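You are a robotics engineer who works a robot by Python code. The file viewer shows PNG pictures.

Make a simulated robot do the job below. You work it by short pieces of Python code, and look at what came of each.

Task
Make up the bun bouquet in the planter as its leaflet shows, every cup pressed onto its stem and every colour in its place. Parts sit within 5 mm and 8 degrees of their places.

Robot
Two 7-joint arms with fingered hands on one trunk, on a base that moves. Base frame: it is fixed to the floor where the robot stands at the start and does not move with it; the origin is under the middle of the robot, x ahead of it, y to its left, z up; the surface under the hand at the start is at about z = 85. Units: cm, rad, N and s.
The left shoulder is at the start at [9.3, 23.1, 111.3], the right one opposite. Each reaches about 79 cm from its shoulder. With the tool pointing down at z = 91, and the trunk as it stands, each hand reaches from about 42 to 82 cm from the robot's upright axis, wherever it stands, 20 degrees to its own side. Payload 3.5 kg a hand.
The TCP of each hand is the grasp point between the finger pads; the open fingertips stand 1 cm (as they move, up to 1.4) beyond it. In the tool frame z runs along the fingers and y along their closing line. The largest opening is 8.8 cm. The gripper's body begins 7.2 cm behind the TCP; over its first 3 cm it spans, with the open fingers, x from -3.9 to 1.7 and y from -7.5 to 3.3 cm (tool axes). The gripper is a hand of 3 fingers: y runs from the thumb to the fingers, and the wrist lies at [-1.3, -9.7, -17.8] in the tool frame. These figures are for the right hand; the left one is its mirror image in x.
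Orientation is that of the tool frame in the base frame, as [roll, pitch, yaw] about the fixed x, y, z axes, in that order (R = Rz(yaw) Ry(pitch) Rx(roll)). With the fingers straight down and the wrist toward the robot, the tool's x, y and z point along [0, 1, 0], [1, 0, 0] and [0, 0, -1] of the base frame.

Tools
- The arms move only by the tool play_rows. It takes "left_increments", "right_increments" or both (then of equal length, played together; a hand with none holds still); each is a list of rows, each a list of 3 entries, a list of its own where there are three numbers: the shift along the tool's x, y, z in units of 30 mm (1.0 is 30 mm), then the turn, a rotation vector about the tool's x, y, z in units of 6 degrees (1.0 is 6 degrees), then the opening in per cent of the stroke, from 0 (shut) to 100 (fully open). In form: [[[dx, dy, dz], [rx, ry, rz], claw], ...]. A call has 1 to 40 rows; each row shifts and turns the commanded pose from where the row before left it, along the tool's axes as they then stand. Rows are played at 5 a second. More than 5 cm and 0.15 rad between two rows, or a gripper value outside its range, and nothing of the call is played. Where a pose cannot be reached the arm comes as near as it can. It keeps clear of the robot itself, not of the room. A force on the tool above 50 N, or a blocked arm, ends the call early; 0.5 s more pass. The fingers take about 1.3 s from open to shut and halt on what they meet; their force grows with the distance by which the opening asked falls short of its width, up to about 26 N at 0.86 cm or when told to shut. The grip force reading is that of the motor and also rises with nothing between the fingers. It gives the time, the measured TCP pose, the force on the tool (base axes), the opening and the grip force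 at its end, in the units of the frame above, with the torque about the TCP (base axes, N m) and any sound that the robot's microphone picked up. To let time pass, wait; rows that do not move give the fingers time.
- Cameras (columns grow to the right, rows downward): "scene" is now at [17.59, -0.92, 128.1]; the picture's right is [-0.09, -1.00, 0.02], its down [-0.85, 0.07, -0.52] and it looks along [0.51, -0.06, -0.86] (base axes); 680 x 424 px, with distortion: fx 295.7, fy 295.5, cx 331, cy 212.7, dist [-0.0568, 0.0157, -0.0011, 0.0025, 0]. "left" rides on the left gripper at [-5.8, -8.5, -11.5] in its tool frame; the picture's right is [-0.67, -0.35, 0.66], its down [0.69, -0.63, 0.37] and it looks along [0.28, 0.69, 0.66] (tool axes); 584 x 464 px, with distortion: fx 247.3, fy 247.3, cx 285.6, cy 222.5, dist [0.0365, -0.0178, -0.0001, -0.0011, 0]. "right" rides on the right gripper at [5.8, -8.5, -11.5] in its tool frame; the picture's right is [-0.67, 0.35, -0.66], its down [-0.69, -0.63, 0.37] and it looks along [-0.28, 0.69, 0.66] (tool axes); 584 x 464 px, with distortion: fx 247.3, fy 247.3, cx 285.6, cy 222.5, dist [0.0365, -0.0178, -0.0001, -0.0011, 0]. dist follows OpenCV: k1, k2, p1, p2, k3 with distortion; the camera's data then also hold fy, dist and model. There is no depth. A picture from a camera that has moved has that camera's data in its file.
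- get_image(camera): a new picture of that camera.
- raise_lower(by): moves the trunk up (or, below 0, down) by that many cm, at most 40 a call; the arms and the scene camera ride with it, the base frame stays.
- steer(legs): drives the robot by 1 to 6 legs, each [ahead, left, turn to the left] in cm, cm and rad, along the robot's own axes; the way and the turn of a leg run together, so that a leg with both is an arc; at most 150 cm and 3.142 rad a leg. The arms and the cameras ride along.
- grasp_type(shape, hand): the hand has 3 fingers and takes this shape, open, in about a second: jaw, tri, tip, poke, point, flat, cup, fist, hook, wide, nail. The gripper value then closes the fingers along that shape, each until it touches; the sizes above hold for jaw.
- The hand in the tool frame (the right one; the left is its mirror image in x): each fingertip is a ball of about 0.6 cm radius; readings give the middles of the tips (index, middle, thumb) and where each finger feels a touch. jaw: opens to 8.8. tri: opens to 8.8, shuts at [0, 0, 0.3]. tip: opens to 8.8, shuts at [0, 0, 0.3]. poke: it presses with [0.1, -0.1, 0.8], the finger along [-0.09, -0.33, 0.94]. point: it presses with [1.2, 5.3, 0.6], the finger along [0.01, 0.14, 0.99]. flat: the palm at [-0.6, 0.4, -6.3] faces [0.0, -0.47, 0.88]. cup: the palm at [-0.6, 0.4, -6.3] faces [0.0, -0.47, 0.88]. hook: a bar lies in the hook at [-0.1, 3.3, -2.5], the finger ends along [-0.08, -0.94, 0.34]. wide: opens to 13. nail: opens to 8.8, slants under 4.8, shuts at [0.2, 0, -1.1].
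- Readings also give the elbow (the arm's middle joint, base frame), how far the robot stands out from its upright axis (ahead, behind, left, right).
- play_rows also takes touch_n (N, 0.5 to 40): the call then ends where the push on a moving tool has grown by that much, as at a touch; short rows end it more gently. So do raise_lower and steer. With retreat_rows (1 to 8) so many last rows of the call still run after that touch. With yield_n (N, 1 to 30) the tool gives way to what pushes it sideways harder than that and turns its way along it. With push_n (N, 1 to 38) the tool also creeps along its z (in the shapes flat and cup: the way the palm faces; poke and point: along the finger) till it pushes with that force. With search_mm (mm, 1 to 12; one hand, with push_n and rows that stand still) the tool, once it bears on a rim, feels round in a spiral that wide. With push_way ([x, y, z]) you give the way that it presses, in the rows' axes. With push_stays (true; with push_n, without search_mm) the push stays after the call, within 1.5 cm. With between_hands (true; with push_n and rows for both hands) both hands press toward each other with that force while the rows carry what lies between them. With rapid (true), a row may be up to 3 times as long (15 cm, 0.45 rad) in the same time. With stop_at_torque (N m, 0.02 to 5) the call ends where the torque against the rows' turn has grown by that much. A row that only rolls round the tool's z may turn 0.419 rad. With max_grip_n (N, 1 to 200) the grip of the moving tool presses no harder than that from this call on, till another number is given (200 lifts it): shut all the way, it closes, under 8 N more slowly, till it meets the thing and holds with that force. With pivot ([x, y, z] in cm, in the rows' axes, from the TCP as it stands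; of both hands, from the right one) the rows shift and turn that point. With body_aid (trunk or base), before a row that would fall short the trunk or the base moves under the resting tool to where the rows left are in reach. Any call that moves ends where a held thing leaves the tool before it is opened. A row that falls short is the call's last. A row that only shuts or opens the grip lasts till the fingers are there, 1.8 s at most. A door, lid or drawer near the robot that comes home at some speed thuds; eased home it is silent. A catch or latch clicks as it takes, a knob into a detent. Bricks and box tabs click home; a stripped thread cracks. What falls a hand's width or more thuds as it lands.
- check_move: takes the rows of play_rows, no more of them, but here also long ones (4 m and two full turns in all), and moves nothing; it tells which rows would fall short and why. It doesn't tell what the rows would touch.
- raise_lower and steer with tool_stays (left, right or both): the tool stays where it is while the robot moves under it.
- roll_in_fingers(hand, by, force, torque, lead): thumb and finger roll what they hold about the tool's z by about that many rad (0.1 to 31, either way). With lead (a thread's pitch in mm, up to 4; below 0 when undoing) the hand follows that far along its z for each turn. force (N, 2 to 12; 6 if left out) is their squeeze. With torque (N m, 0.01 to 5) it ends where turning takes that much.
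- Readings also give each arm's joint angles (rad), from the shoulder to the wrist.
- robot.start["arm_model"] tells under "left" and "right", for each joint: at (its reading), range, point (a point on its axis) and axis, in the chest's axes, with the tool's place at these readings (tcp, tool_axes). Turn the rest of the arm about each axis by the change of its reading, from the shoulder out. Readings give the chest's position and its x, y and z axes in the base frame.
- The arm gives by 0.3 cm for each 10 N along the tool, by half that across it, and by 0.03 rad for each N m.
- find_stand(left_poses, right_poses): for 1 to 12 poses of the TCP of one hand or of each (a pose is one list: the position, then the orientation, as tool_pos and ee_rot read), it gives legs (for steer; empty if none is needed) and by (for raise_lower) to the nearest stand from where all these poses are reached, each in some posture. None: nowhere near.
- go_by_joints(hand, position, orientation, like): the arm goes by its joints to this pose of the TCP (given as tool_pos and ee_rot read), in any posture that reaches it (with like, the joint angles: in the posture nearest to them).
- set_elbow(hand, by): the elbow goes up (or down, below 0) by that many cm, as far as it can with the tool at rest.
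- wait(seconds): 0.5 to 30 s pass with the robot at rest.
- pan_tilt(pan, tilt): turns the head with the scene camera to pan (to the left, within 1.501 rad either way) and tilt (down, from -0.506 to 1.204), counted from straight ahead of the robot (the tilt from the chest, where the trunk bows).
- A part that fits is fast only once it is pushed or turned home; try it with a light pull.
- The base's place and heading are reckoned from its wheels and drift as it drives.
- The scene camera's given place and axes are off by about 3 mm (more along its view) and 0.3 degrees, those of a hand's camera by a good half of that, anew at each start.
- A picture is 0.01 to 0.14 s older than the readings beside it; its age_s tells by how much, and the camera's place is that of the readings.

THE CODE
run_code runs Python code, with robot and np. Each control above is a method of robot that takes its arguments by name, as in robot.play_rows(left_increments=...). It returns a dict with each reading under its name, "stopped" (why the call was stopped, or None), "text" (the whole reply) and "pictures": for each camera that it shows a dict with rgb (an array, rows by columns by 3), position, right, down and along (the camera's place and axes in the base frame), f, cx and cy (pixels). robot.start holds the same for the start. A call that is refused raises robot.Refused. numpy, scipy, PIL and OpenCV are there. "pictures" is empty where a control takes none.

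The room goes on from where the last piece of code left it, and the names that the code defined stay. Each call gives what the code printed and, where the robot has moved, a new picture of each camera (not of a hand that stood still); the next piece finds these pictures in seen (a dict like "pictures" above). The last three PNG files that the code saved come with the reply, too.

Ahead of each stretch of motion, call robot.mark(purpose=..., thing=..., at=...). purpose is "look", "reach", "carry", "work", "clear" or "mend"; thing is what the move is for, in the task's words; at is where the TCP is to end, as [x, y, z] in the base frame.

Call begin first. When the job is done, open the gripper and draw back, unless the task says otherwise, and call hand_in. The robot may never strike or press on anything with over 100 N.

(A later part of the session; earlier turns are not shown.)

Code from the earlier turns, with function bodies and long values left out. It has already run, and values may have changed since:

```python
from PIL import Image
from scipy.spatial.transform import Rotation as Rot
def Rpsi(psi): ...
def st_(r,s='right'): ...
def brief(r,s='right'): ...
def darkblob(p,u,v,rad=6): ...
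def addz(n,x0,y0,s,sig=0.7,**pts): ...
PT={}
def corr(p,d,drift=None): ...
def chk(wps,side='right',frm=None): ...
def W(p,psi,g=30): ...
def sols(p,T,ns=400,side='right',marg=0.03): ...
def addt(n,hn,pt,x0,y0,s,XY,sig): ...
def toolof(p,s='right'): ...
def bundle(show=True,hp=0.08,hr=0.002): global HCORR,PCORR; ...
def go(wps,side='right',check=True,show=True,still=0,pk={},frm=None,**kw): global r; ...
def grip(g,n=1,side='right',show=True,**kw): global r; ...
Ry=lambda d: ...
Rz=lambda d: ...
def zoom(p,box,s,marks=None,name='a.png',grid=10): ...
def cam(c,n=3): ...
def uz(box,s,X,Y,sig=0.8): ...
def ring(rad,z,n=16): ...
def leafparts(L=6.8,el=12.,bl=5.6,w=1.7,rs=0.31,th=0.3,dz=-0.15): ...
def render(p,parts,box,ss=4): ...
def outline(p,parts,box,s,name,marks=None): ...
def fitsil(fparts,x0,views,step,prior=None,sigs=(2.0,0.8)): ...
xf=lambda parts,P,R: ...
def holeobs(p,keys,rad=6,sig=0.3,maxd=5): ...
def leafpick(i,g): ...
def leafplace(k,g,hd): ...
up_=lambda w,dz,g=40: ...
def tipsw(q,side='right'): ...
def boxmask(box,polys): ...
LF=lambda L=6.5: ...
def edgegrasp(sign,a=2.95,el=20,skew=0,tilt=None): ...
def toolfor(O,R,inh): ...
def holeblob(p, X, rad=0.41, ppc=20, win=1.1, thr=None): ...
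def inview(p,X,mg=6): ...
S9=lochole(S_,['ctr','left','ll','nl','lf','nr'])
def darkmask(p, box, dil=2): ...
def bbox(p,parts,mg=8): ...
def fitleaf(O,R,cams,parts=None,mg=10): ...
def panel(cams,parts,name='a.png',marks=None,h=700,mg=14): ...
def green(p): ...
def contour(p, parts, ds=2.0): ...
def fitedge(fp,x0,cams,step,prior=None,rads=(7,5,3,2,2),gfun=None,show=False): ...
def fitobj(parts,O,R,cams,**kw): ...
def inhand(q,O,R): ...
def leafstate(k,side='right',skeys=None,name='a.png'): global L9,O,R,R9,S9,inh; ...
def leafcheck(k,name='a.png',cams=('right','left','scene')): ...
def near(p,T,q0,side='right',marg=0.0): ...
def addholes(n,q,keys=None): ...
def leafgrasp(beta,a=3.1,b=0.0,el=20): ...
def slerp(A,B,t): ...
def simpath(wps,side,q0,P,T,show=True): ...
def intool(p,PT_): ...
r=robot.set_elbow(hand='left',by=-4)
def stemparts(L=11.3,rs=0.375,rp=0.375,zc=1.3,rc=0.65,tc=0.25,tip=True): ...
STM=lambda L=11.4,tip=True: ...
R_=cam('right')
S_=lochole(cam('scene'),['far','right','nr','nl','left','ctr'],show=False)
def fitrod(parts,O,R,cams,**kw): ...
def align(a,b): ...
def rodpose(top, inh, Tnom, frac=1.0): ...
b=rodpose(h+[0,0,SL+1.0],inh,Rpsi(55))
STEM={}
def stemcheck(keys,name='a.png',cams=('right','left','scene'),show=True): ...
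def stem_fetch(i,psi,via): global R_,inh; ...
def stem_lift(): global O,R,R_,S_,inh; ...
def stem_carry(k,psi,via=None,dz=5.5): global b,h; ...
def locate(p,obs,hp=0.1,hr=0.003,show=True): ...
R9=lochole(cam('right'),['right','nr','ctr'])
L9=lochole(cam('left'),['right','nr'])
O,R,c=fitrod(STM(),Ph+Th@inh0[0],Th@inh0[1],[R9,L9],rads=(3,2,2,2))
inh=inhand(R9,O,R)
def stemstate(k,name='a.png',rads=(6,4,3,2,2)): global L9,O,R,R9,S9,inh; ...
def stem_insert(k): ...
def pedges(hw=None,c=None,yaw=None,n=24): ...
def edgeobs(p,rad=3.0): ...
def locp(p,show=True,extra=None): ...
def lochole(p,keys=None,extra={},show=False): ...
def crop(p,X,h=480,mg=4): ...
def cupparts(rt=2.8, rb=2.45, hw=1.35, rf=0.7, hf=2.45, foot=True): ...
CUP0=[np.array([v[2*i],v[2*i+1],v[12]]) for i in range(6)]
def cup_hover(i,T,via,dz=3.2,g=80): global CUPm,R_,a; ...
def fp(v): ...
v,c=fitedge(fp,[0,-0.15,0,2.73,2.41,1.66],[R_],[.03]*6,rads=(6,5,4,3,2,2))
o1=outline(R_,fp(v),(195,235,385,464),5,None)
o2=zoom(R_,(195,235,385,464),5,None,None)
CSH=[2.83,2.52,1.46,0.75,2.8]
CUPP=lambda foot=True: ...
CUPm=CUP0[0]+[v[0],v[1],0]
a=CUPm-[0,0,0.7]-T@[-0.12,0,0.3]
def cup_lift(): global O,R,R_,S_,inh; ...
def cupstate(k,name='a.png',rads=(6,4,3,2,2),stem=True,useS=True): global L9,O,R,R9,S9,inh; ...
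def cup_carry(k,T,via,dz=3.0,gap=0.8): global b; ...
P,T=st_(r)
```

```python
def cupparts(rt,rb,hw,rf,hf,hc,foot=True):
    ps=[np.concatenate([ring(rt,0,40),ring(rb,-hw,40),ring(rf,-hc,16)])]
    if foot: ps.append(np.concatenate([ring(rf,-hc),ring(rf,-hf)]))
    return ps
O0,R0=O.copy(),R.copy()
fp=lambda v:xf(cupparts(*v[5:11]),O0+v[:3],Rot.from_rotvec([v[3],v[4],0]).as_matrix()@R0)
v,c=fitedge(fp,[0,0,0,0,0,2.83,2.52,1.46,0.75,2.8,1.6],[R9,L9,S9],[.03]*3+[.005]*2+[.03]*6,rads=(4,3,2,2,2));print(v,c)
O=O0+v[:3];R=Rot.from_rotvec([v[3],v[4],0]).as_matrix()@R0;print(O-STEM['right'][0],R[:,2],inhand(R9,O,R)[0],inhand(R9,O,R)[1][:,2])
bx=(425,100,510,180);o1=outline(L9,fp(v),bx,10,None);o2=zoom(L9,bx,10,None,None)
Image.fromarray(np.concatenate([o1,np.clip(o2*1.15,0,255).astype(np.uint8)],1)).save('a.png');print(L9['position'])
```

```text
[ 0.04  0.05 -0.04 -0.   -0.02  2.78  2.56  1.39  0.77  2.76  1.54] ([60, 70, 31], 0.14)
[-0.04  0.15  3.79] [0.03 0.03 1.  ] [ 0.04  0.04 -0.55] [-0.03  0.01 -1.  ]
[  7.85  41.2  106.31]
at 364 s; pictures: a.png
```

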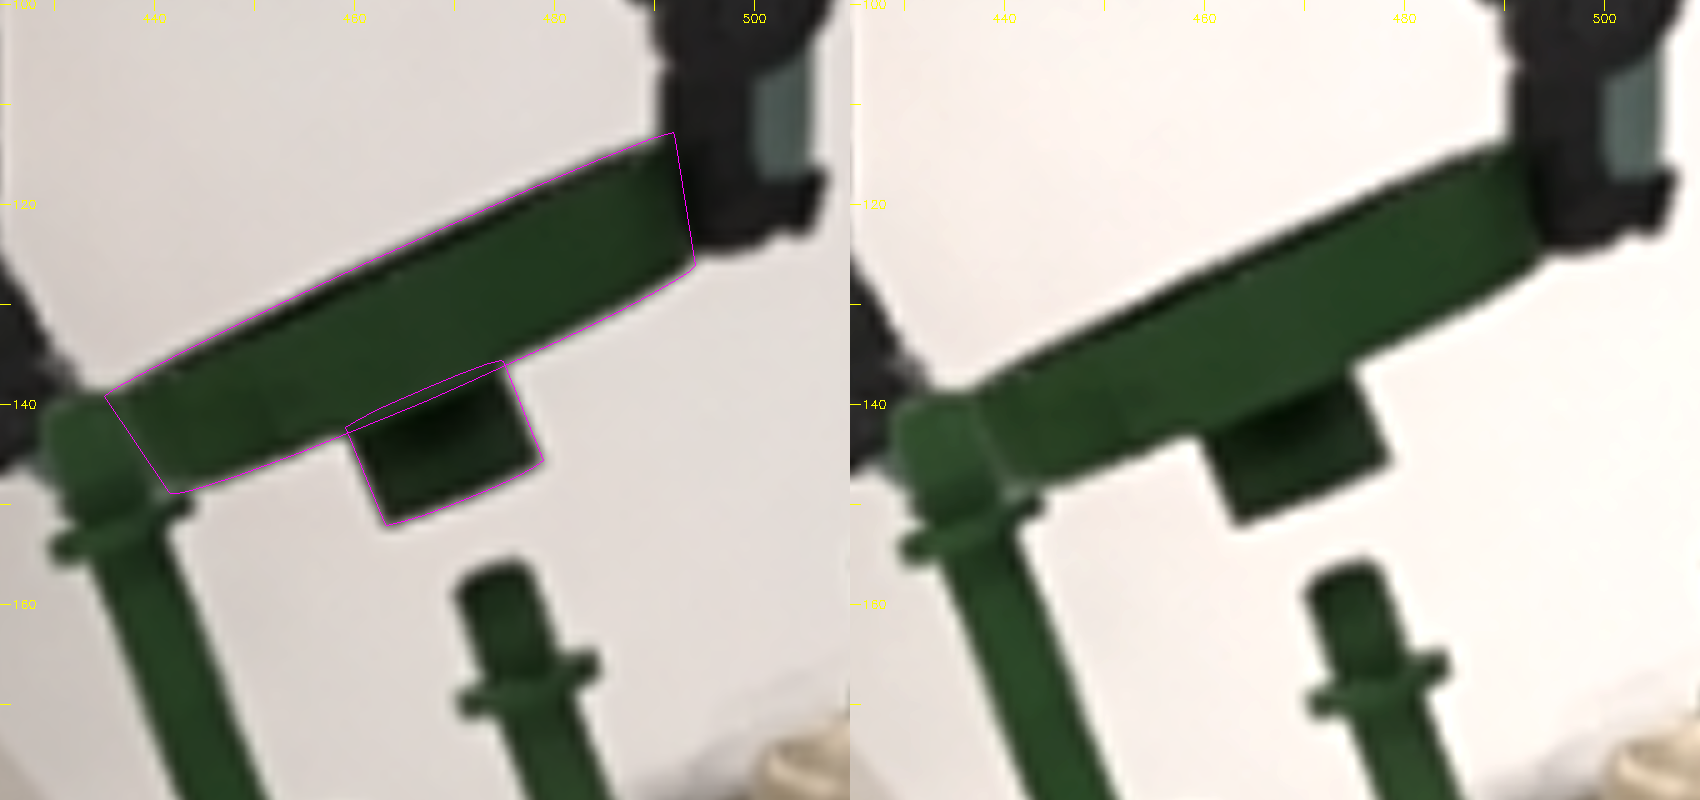

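```python
CSH=[2.8,2.55,1.42,0.77,2.78,1.55]
def cupstate(k,name='a.png',rads=(5,3,2,2),useS=True,foot=True):
    global R9,L9,S9,O,R,inh,dF
    R9=locp(cam('right'),False);L9=locp(cam('left'),False);S9=locp(cam('scene'),False)
    Ph,Th=R9['tool'];cams=[R9,L9,S9]
    O,R,c=fitrod(CUPP(foot),Ph+Th@inh[0],Th@inh[1],cams if useS else cams[:2],rads=rads);inh=inhand(R9,O,R)
    So,Sr=STEM[k];dF=O-CSH[4]*R[:,2]-So
    print('foot-stemtop',dF,'axis',R[:2,2],c,'marks',R9['n'],L9['n'],S9['n'],'in hand',inh[0],inh[1][:,2])
    panel(cams,xf(CUPP(),O,R)+xf(STM(7.1,False),So,Sr),name,mg=8)
inh=inhand(R9,O,R);k='right'
b1=rodpose(STEM[k][0]+[0,0,CSH[4]+0.25],inh,R9['tool'][1])
go([up_(b1,0,50)],frm=R9['tool'],pk=dict(vmax=0.5,wmax=0.03),check=False,show=False,still=1)
cupstate(k)
```

```text
foot-stemtop [ 0.21 -0.03  0.25] axis [-0.01  0.01] ([58, 70, 21], 0.2) marks [3, 16, 4, 16] [11, 16, 9, 7] [6, 9, 16, 10] in hand [-0.    0.04 -0.49] [-0.02  0.01 -1.  ]
at 369 s; pictures: scene, right, a.png
```

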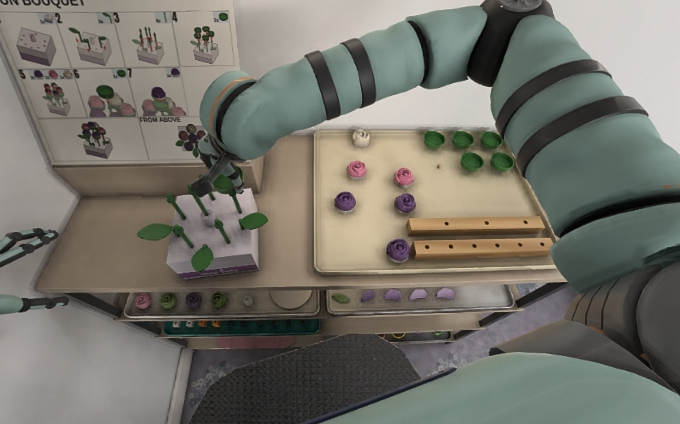

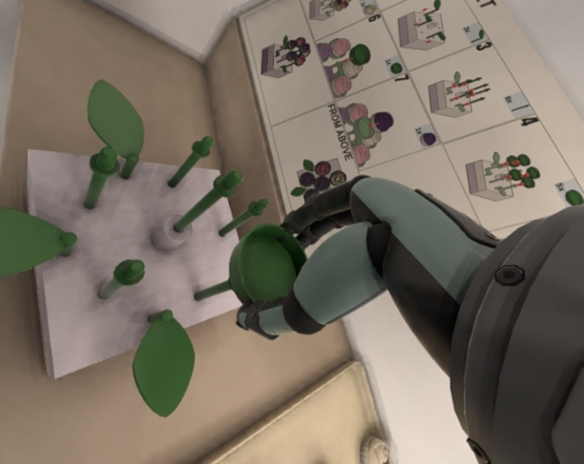

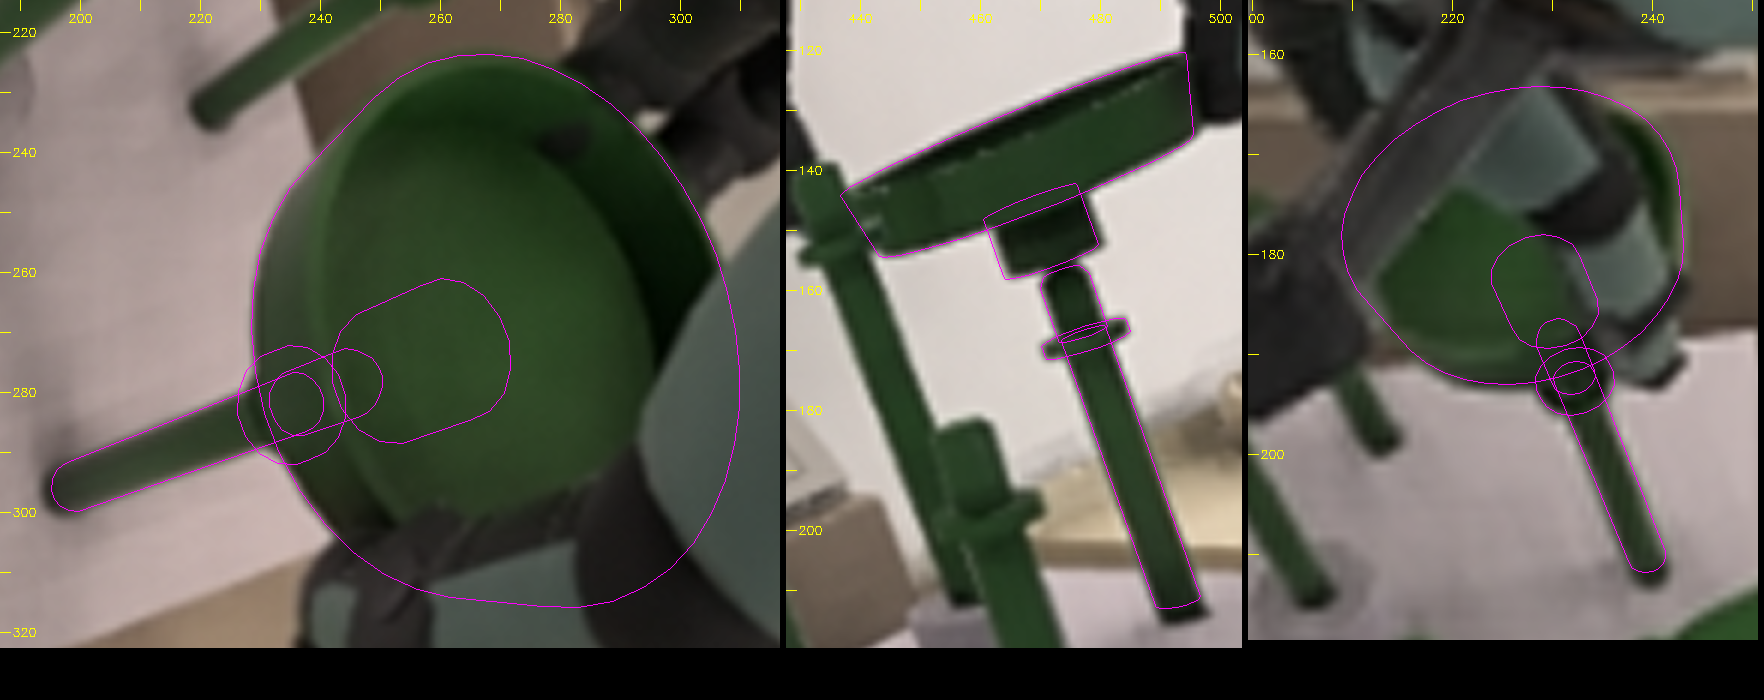

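```python
Ph,Th=R9['tool'];p1=Ph-[dF[0],dF[1],0.05]
go([(p1,Th,50),(p1-[0,0,1.0],Th,50)],frm=R9['tool'],pk=dict(vmax=0.22,ease=False,rnd=0),check=False,touch_n=2.5)
cupstate(k)
```

```text
t 372.5 | tool_pos=[37.43, 18.86, 101.82] ee_rot=[3.133, 0.025, 2.351] force=[0.3, -0.1, -0.2] wrist_torque=[0.0, 0.03, 0.02] opening=4.82 finger_force=6.7 joint angles=[1.663, 0.635, -1.503, 1.918, 1.316, -1.312, 1.679] elbow=[36.25, -16.25, 126.19]
    right_touch: [[0.47, 2.58, 0.25], [-0.68, 2.45, 0.24], [-0.01, -2.71, 0.18]]
   ! right joints allow a turn about the tool's z of: [1.396, -2.443]
foot-stemtop [-0.1  -0.09 -0.89] axis [-0.01  0.01] ([64, 69, 22], 0.11) marks [6, 15, 2, 13] [12, 15, 9, 7] [5, 10, 17, 10] in hand [ 0.01  0.03 -0.52] [-0.01  0.01 -1.  ]
at 374 s; pictures: scene, right, a.png
```

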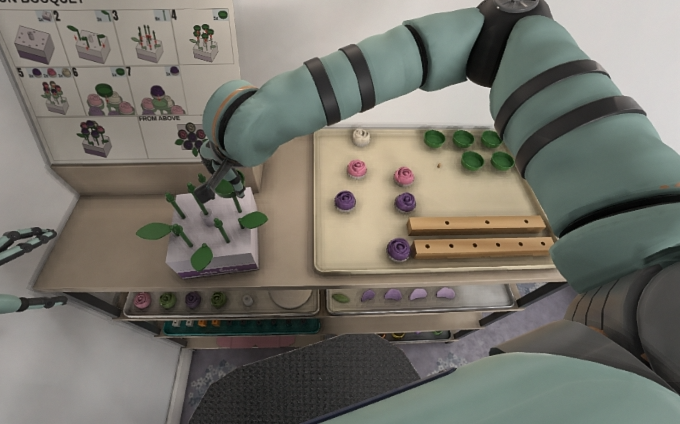

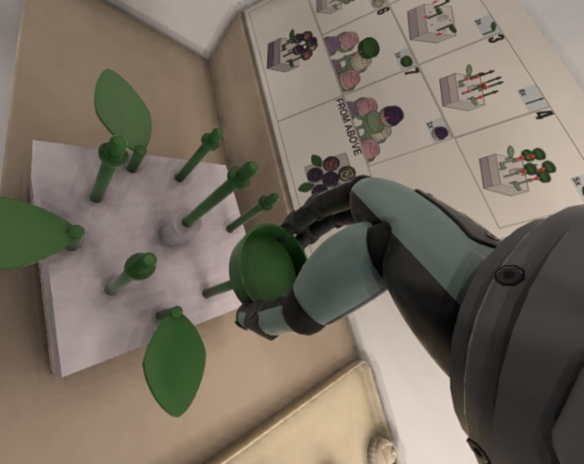

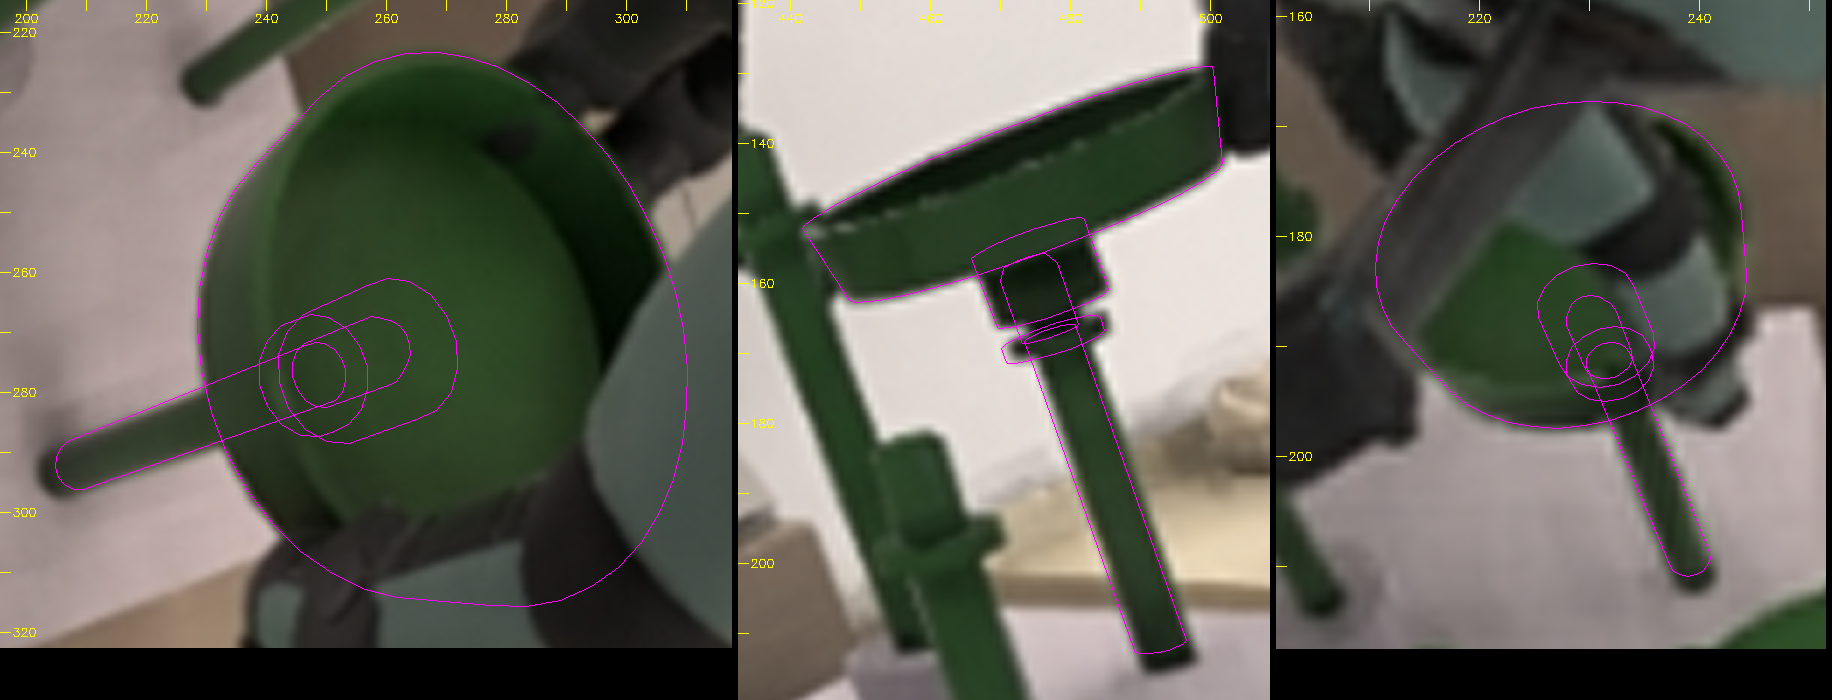

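```python
P,T=st_(r);robot.mark(purpose='work',thing='cup',at=(P-[0,0,0.4]).tolist())
r=robot.play_rows(right_increments=[[[0,0,0],[0,0,0],50]]*6,push_n=7);brief(r)
cupstate(k)
```

```text
t 376.0 | tool_pos=[37.35, 18.92, 100.94] ee_rot=[3.133, 0.025, 2.351] force=[0.0, 0.1, 4.7] wrist_torque=[-0.02, 0.01, 0.04] opening=4.65 finger_force=7.1 joint angles=[1.648, 0.627, -1.508, 1.911, 1.293, -1.307, 1.682] elbow=[36.18, -16.27, 125.87]
    right_touch: [[0.4, 2.46, 0.23], [-0.69, 2.46, 0.15], [-0.14, -2.52, 0.27]]
   ! right joints allow a turn about the tool's z of: [1.396, -2.618]
   ! heard: snap
foot-stemtop [-0.15  0.03 -1.23] axis [-0.01 -0.02] ([61, 67, 20], 0.2) marks [6, 15, 12, 12] [11, 11, 8, 7] [4, 9, 17, 9] in hand [-0.03  0.07 -0.88] [-0.03 -0.01 -1.  ]
at 378 s; pictures: scene, right, a.png
```

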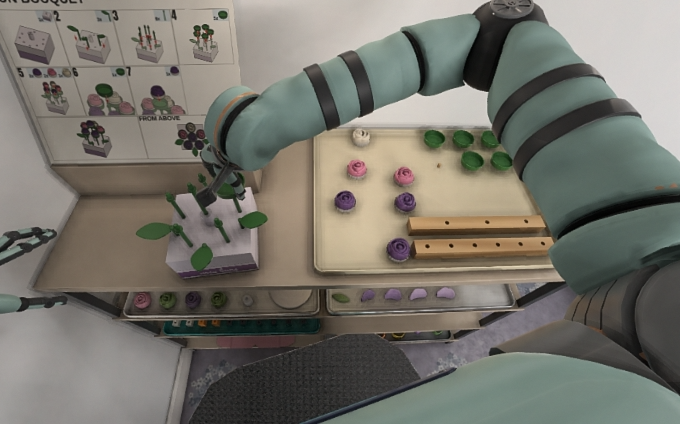

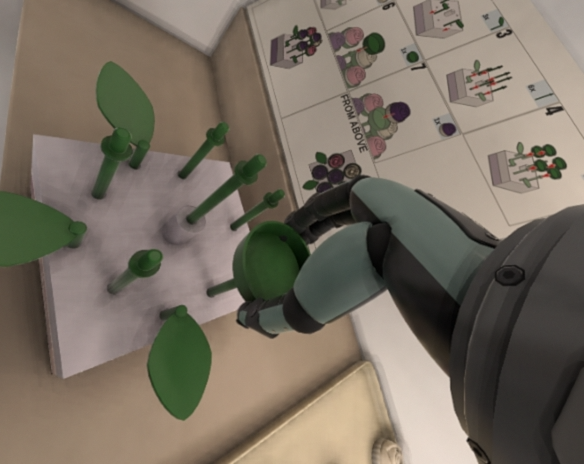

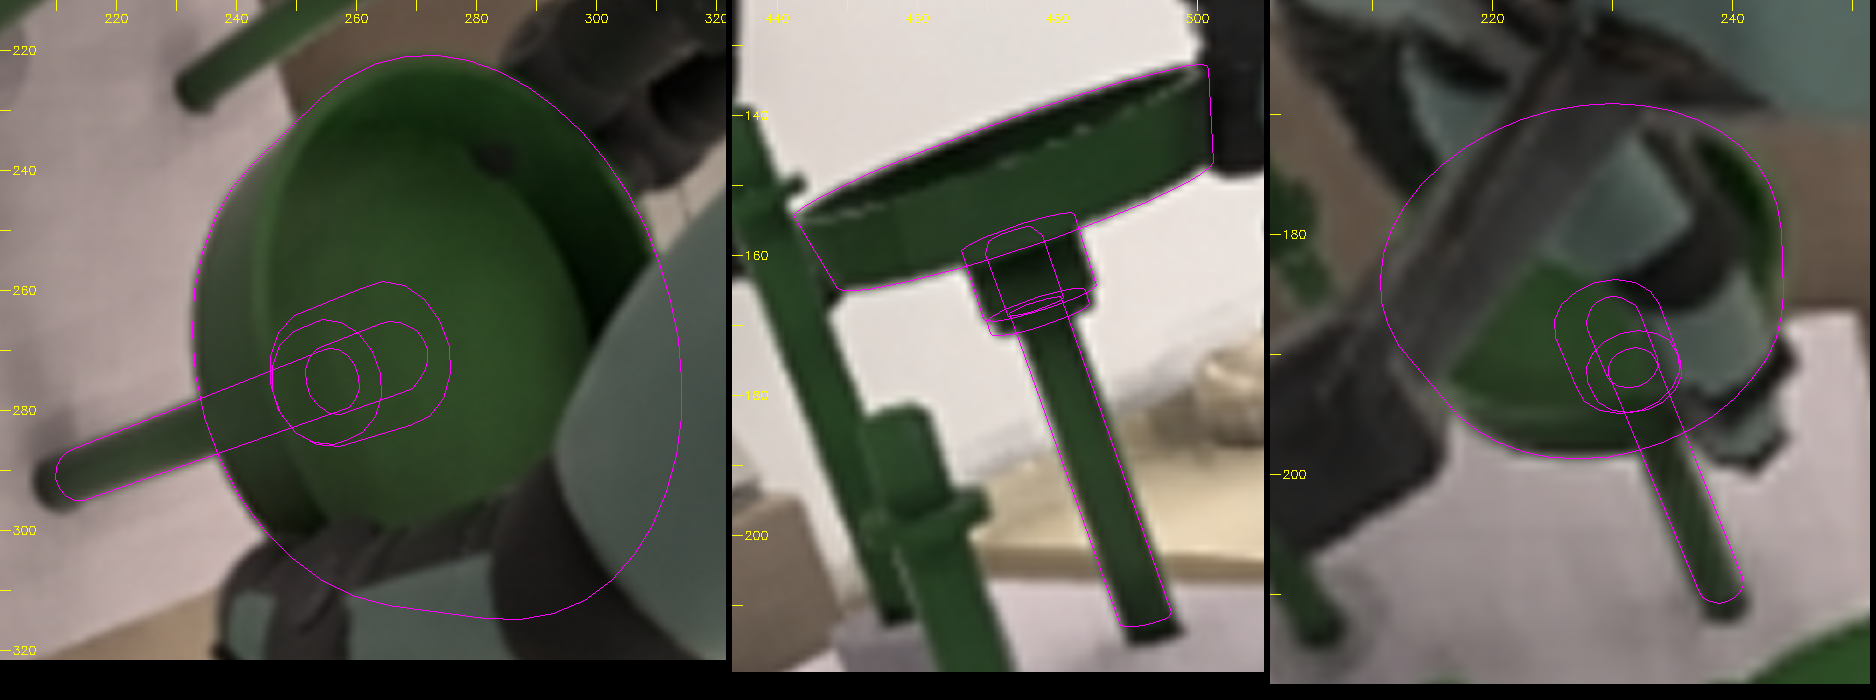

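```python
CUP={}
def cup_release(k,g=74,dz=4.0):
    P,T=st_(r);robot.mark(purpose='clear',thing='cup',at=(P+[0,0,dz]).tolist())
    CUP[k]=(O.copy(),R.copy());grip(g,1,show=False);go([(P+[0,0,dz],T,g)],pk=dict(vmax=2.2),show=False,check=False)
def cupcheck(keys,name='b.png',cams=('right','left','scene'),show=True,rads=(4,3,2,2)):
    cs=[locp(cam(c),False) for c in cams];ps=[]
    for k in keys:
        h=PT['H'+k];O0,R0=CUP[k];cc=[p for p in cs if inview(p,O0)];top=8.47 if k=='ctr' else 7.45
        parts=CUPP()+[np.concatenate([ring(0.355,-CSH[4]-0.23),ring(0.355,-CSH[4]+1.3-top+0.3)])]
        O_,Rr,c=fitrod(parts,O0,R0,cc,rads=rads);CUP[k]=(O_,Rr);ps+=xf(parts,O_,Rr)
        print(k,'rim-hole',O_-h,'tilt %.1f'%np.degrees(np.arccos(Rr[2,2])),c)
    if show: panel(cc,ps,name)
    return cs
def cup_hover(i,T,via,dz=3.2,g=80):
    global R_,a,CUPm
    gofs=lambda c:c-[0,0,0.65]-T@[-0.12,0,0.3]
    a=gofs(CUP0[i]);robot.mark(purpose='reach',thing='cup',at=a.tolist())
    go(via+[(a+[0,0,dz+4],T,g),(a+[0,0,dz],T,g)],pk=dict(rnd=7),still=1)
    R_=cam('right',2)
    v,c=fitedge(lambda v:xf(CUPP(False),CUP0[i]+[v[0],v[1],0],np.eye(3)),[0,0],[R_],[.03,.03],rads=(6,5,4,2,2));print('cup seen off by',v,c)
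    CUPm=CUP0[i]+[v[0],v[1],0];a=gofs(CUPm)
    panel([R_],xf(CUPP(),CUPm,np.eye(3)),'c.png',marks=[(tipsw(R_),(0,255,255))],mg=70)
    return v,c
cup_release('right');cupcheck(['right'])
cup_hover(1,Rpsi(45),[W((41,10,107),45,78),W((50,-20,100),45,80)])
```

```text
right rim-hole [-0.25 -0.05  8.97] tilt 1.5 ([111, 122, 54], 0.22)
t 387.1 | tool_pos=[55.45, -35.17, 91.15] ee_rot=[3.14, 0.001, 2.361] force=[0.2, -0.1, 0.2] wrist_torque=[0.0, 0.01, -0.03] opening=7.09 finger_force=0.1 joint angles=[0.813, 1.492, -1.194, 1.211, 2.606, -0.789, -0.871] elbow=[23.53, -42.97, 121.2]
   ! right joints allow a turn about the tool's z of: [0.349, -0.698]
cup seen off by [-0.19 -0.32] ([59], 0.09)
at 388 s; pictures: scene, right, b.png, c.png
```

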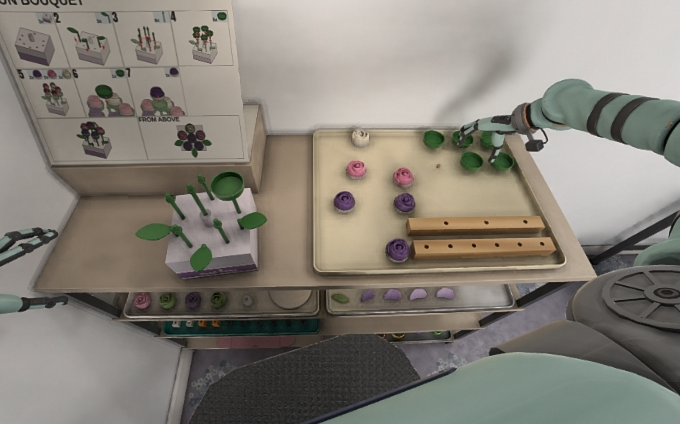

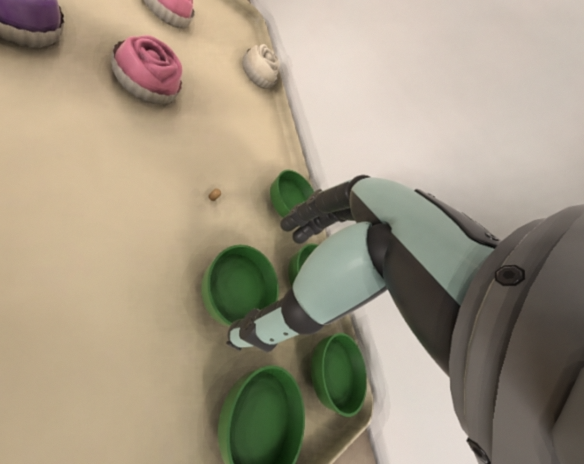

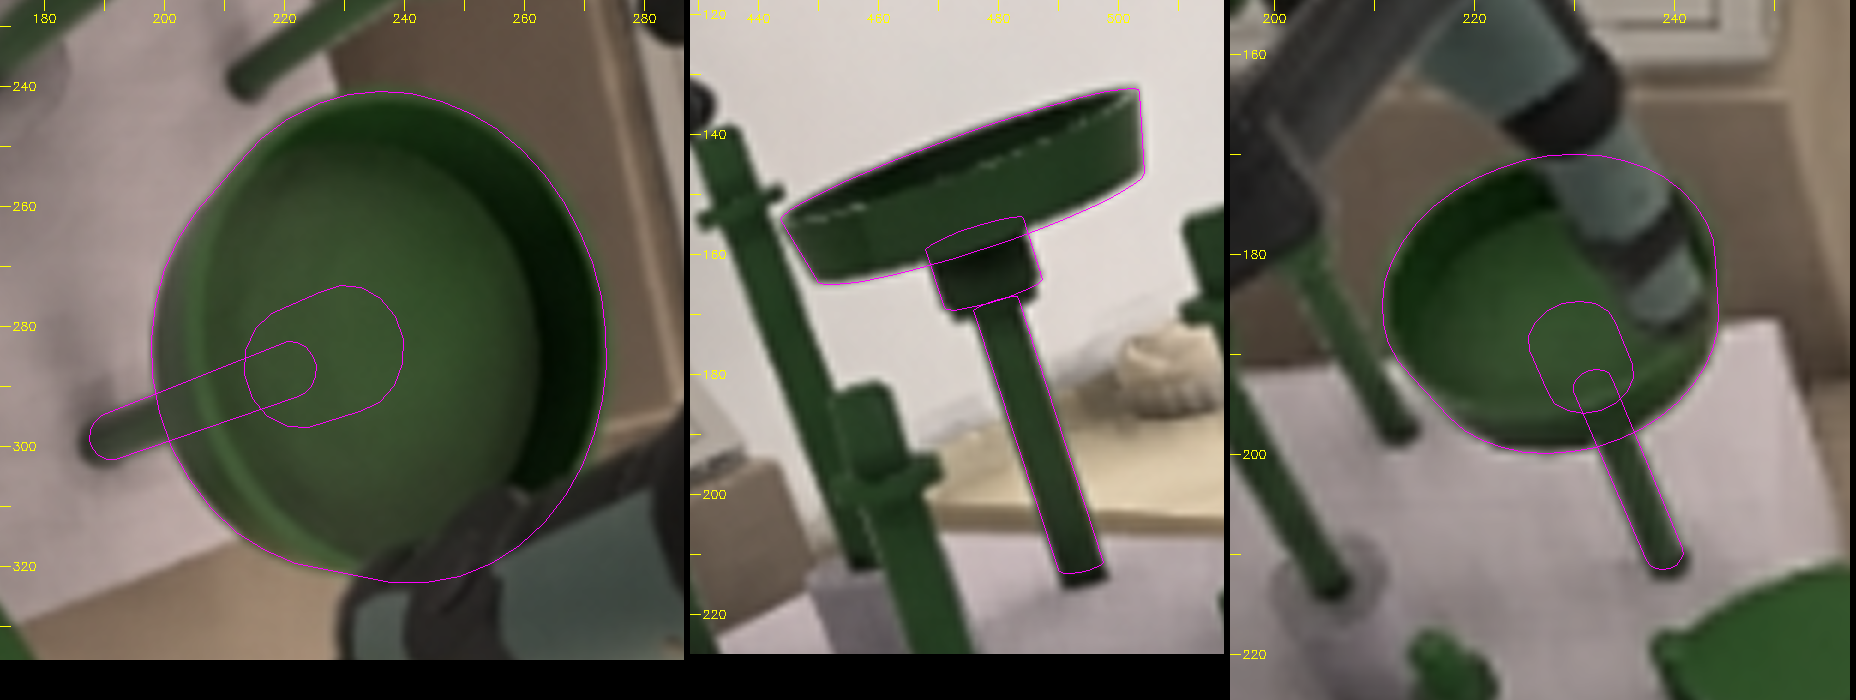

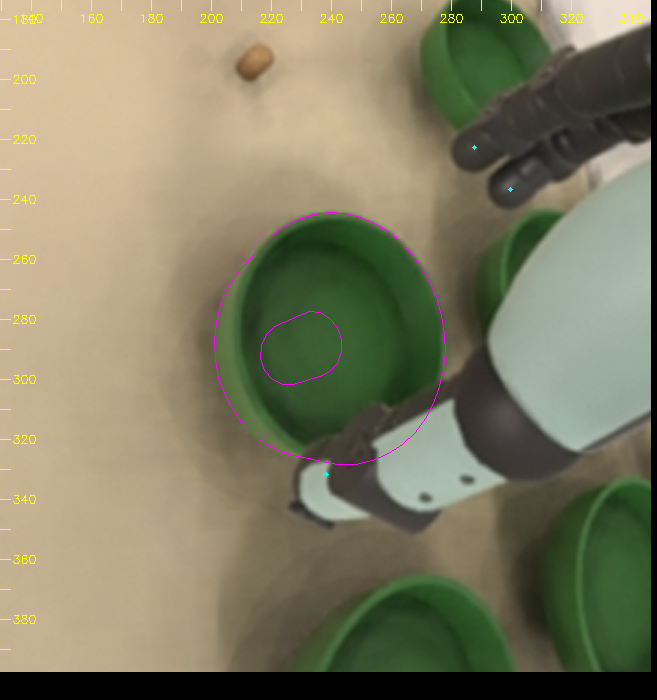

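```python
def cup_grip(T,k):
    go([(a,T,74)],frm=R_['tool'],pk=dict(vmax=1.4),check=False,show=False)
    grip(50,2,max_grip_n=7)
    robot.mark(purpose='carry',thing='cup',at=(STEM[k][0]+[0,0,1.0]).tolist())
    cup_lift()
def cup_lift():
    global R_,S_,inh,O,R
    P,T=st_(r);go([(P+[0,0,3.5],T,50)],pk=dict(vmax=1.4),still=1,check=False,show=False)
    R_=cam('right',2);Ph,Th=R_['tool'];O0=CUPm+[0,0,3.4]
    pri=lambda v:np.array([v[3]/0.02,v[4]/0.02,v[2]/0.15])
    O,R,c=fitrod(CUPP(False),O0,np.eye(3),[R_],rads=(6,4,3,2,2),prior=pri);inh=inhand(R_,O,R);print('in hand',inh[0],inh[1][:,2],c,r['right_opening'],r['right_finger_force'])
    panel([R_],xf(CUPP(),O,R),'b.png',marks=[(tipsw(R_),(0,255,255))],mg=25)
    assert abs(r['right_opening']-4.75)<0.35 and c[0][0]>40 and np.linalg.norm(inh[0]-[0,0,-0.45])<0.5 and np.hypot(*(R[:2,2]))<0.1
k='far';cup_grip(Rpsi(45),k)
P,T=st_(r)
cup_carry(k,Rpsi(100),[(P+[-2,3,5],T,50),W((43,2,107.5),75,50)],dz=3.6)
```

```text
t 392.4 | tool_pos=[55.18, -35.18, 88.13] ee_rot=[-3.141, -0.002, 2.355] force=[-0.9, 0.2, -0.2] wrist_torque=[0.01, -0.02, -0.01] opening=5.02 finger_force=6.8 joint angles=[0.709, 1.433, -1.086, 1.169, 2.553, -0.782, -0.88] elbow=[23.11, -43.15, 118.87]
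    right_touch: [[0.43, 2.6, 0.22], [-0.88, 2.64, 0.22], [-0.03, -2.92, -0.07]]
   ! right joints allow a turn about the tool's z of: [0.349, -0.698]
   tips [[0.46, 2.95, 0.39], [-0.91, 3.05, 0.22], [0.03, -3.32, 0.33]]
in hand [-0.13 -0.16 -0.27] [-0.01 -0.02 -1.  ] ([61], 0.11) 5.02 6.9
t 400.1 | tool_pos=[40.67, 25.11, 103.89] ee_rot=[-3.126, 0.014, -2.969] force=[0.7, -0.3, -0.1] wrist_torque=[0.04, -0.01, -0.01] opening=4.99 finger_force=6.6 joint angles=[1.524, 0.438, -1.19, 1.299, 2.023, -1.196, -0.066] elbow=[35.78, -11.99, 121.14]
    right_touch: [[0.5, 2.59, 0.14], [-0.96, 2.55, 0.31], [0.05, -2.91, -0.04]]
   ! right joints allow a turn about the tool's z of: [2.269, -0.873]
foot-stemtop [0.2  0.14 0.94] axis [0.04 0.01] ([59, 54, 38], 0.19) marks [15, 4, 8, 4] [10, 10, 5, 7] [5, 5, 10, 15] in hand [-0.2  -0.02 -0.13] [-0.05 -0.02 -1.  ]
at 402 s; pictures: scene, right, b.png, a.png
```

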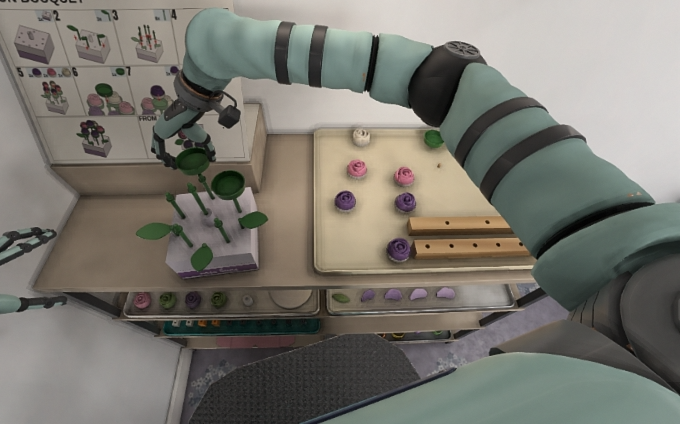

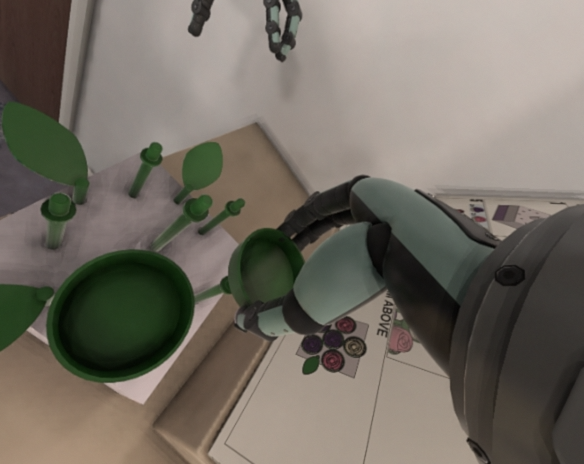

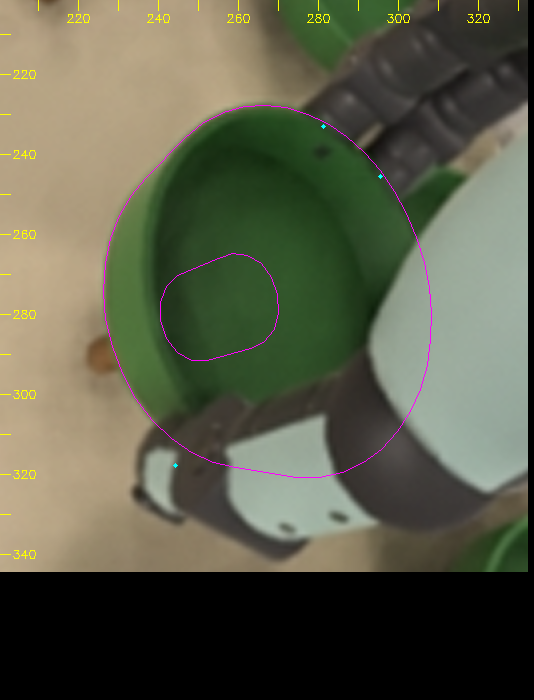

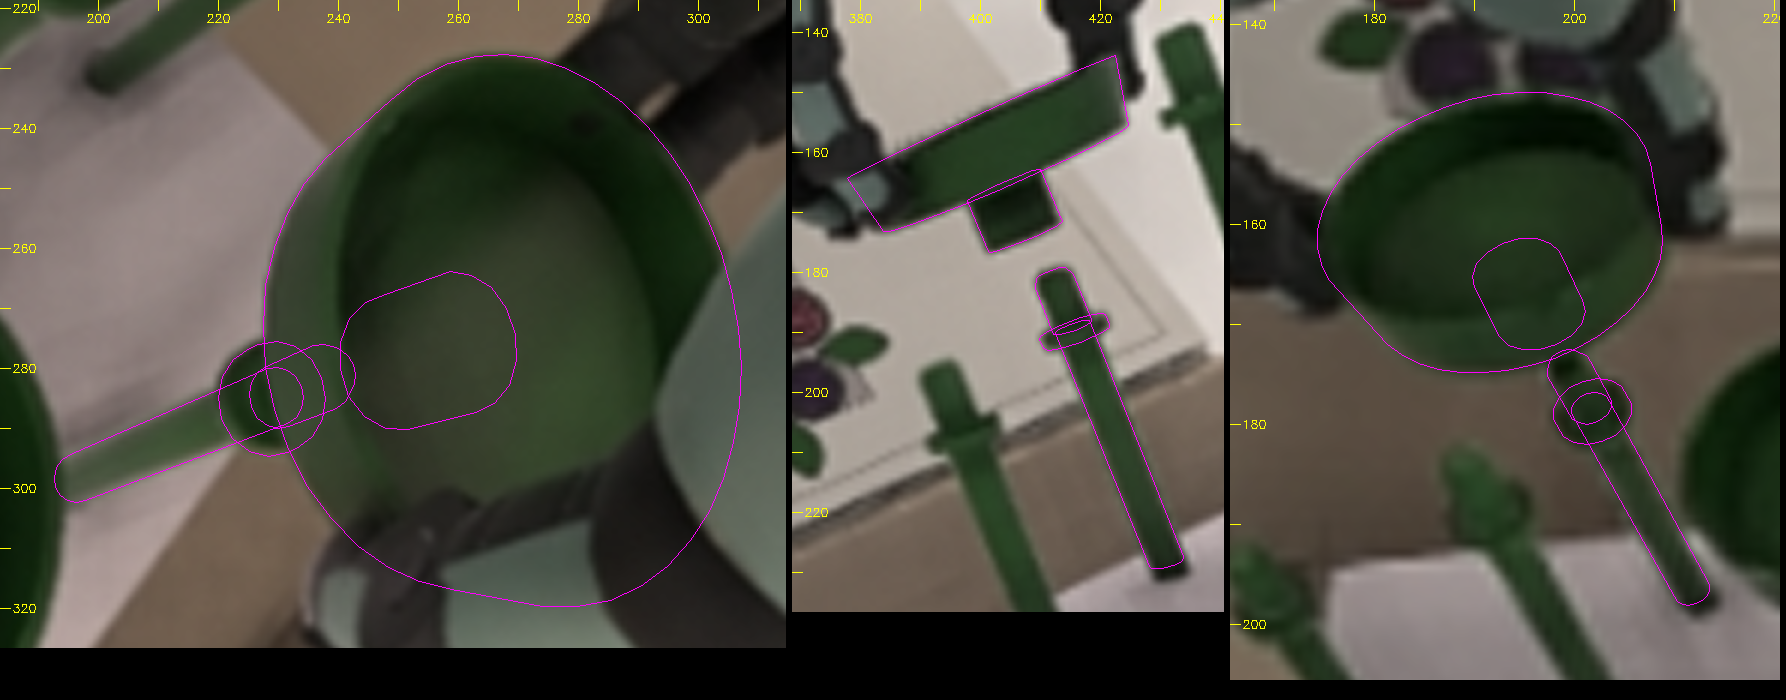

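```python
def cup_insert(k,push=7):
    global r
    b1=rodpose(STEM[k][0]+[0,0,CSH[4]+0.27],inh,R9['tool'][1])
    go([up_(b1,0,50)],frm=R9['tool'],pk=dict(vmax=0.5,wmax=0.03),check=False,show=False,still=1)
    cupstate(k,'b.png')
    if np.hypot(*dF[:2])>0.4 or not 0.02<dF[2]<0.6: print('NOT ALIGNED');return False
    Ph,Th=R9['tool'];p1=Ph-[dF[0]*0.85,dF[1]*0.85,max(0,dF[2]-0.2)]
    go([(p1,Th,50),(p1-[0,0,min(dF[2],0.2)+0.8],Th,50)],frm=R9['tool'],pk=dict(vmax=0.22,ease=False,rnd=0),check=False,touch_n=2.5,show=False)
    print(r['stopped'],r['right_force']);cupstate(k,'c.png')
    if dF[2]>-0.5 or np.hypot(*dF[:2])>0.35: print('NOT ON');return False
    return cup_press(k,push)
def cup_press(k,push=7):
    global r
    P,T=st_(r);robot.mark(purpose='work',thing='cup',at=(P-[0,0,0.5]).tolist())
    e=O-CSH[4]*R[:,2]-PT['H'+k];e[2]=0;d=T.T@(-e*0.8)/3
    r=robot.play_rows(right_increments=[[d.tolist(),[0,0,0],50]]+[[[0,0,0],[0,0,0],50]]*4,push_n=push);brief(r)
    ok='snap' in r['text'];cupstate(k);return ok
print(cup_insert('far'))
```

```text
foot-stemtop [-0.08  0.05  0.28] axis [0.01 0.01] ([66, 50, 33], 0.17) marks [7, 5, 8, 3] [10, 11, 4, 7] [5, 5, 10, 13] in hand [-0.19 -0.06 -0.19] [-0.06 -0.01 -1.  ]
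None [-0.2, -0.4, -0.8]
foot-stemtop [-0.04 -0.07 -0.85] axis [0. 0.] ([64, 47, 32], 0.18) marks [4, 4, 11, 2] [10, 10, 5, 7] [6, 4, 11, 14] in hand [-0.2  -0.03 -0.15] [-0.05 -0.01 -1.  ]
t 412.0 | tool_pos=[40.51, 24.89, 101.35] ee_rot=[-3.126, 0.046, -2.969] force=[-0.1, -0.5, 2.6] wrist_torque=[0.01, 0.02, -0.02] opening=4.49 finger_force=6.4 joint angles=[1.491, 0.449, -1.234, 1.34, 1.944, -1.114, -0.079] elbow=[35.91, -12.55, 119.87]
    right_touch: [[0.51, 2.41, 0.35], [-0.71, 2.43, 0.27], [-0.1, -2.89, 0.16]]
   ! right joints allow a turn about the tool's z of: [2.443, -0.873]
   ! heard: snap
foot-stemtop [ 0.04 -0.23 -1.2 ] axis [ 0.   -0.02] ([63, 43, 29], 0.22) marks [3, 5, 11, 2] [10, 9, 5, 6] [6, 4, 11, 14] in hand [-0.14 -0.14 -0.59] [-0.05 -0.03 -1.  ]
True
at 414 s; pictures: scene, right, b.png, c.png, a.png
```

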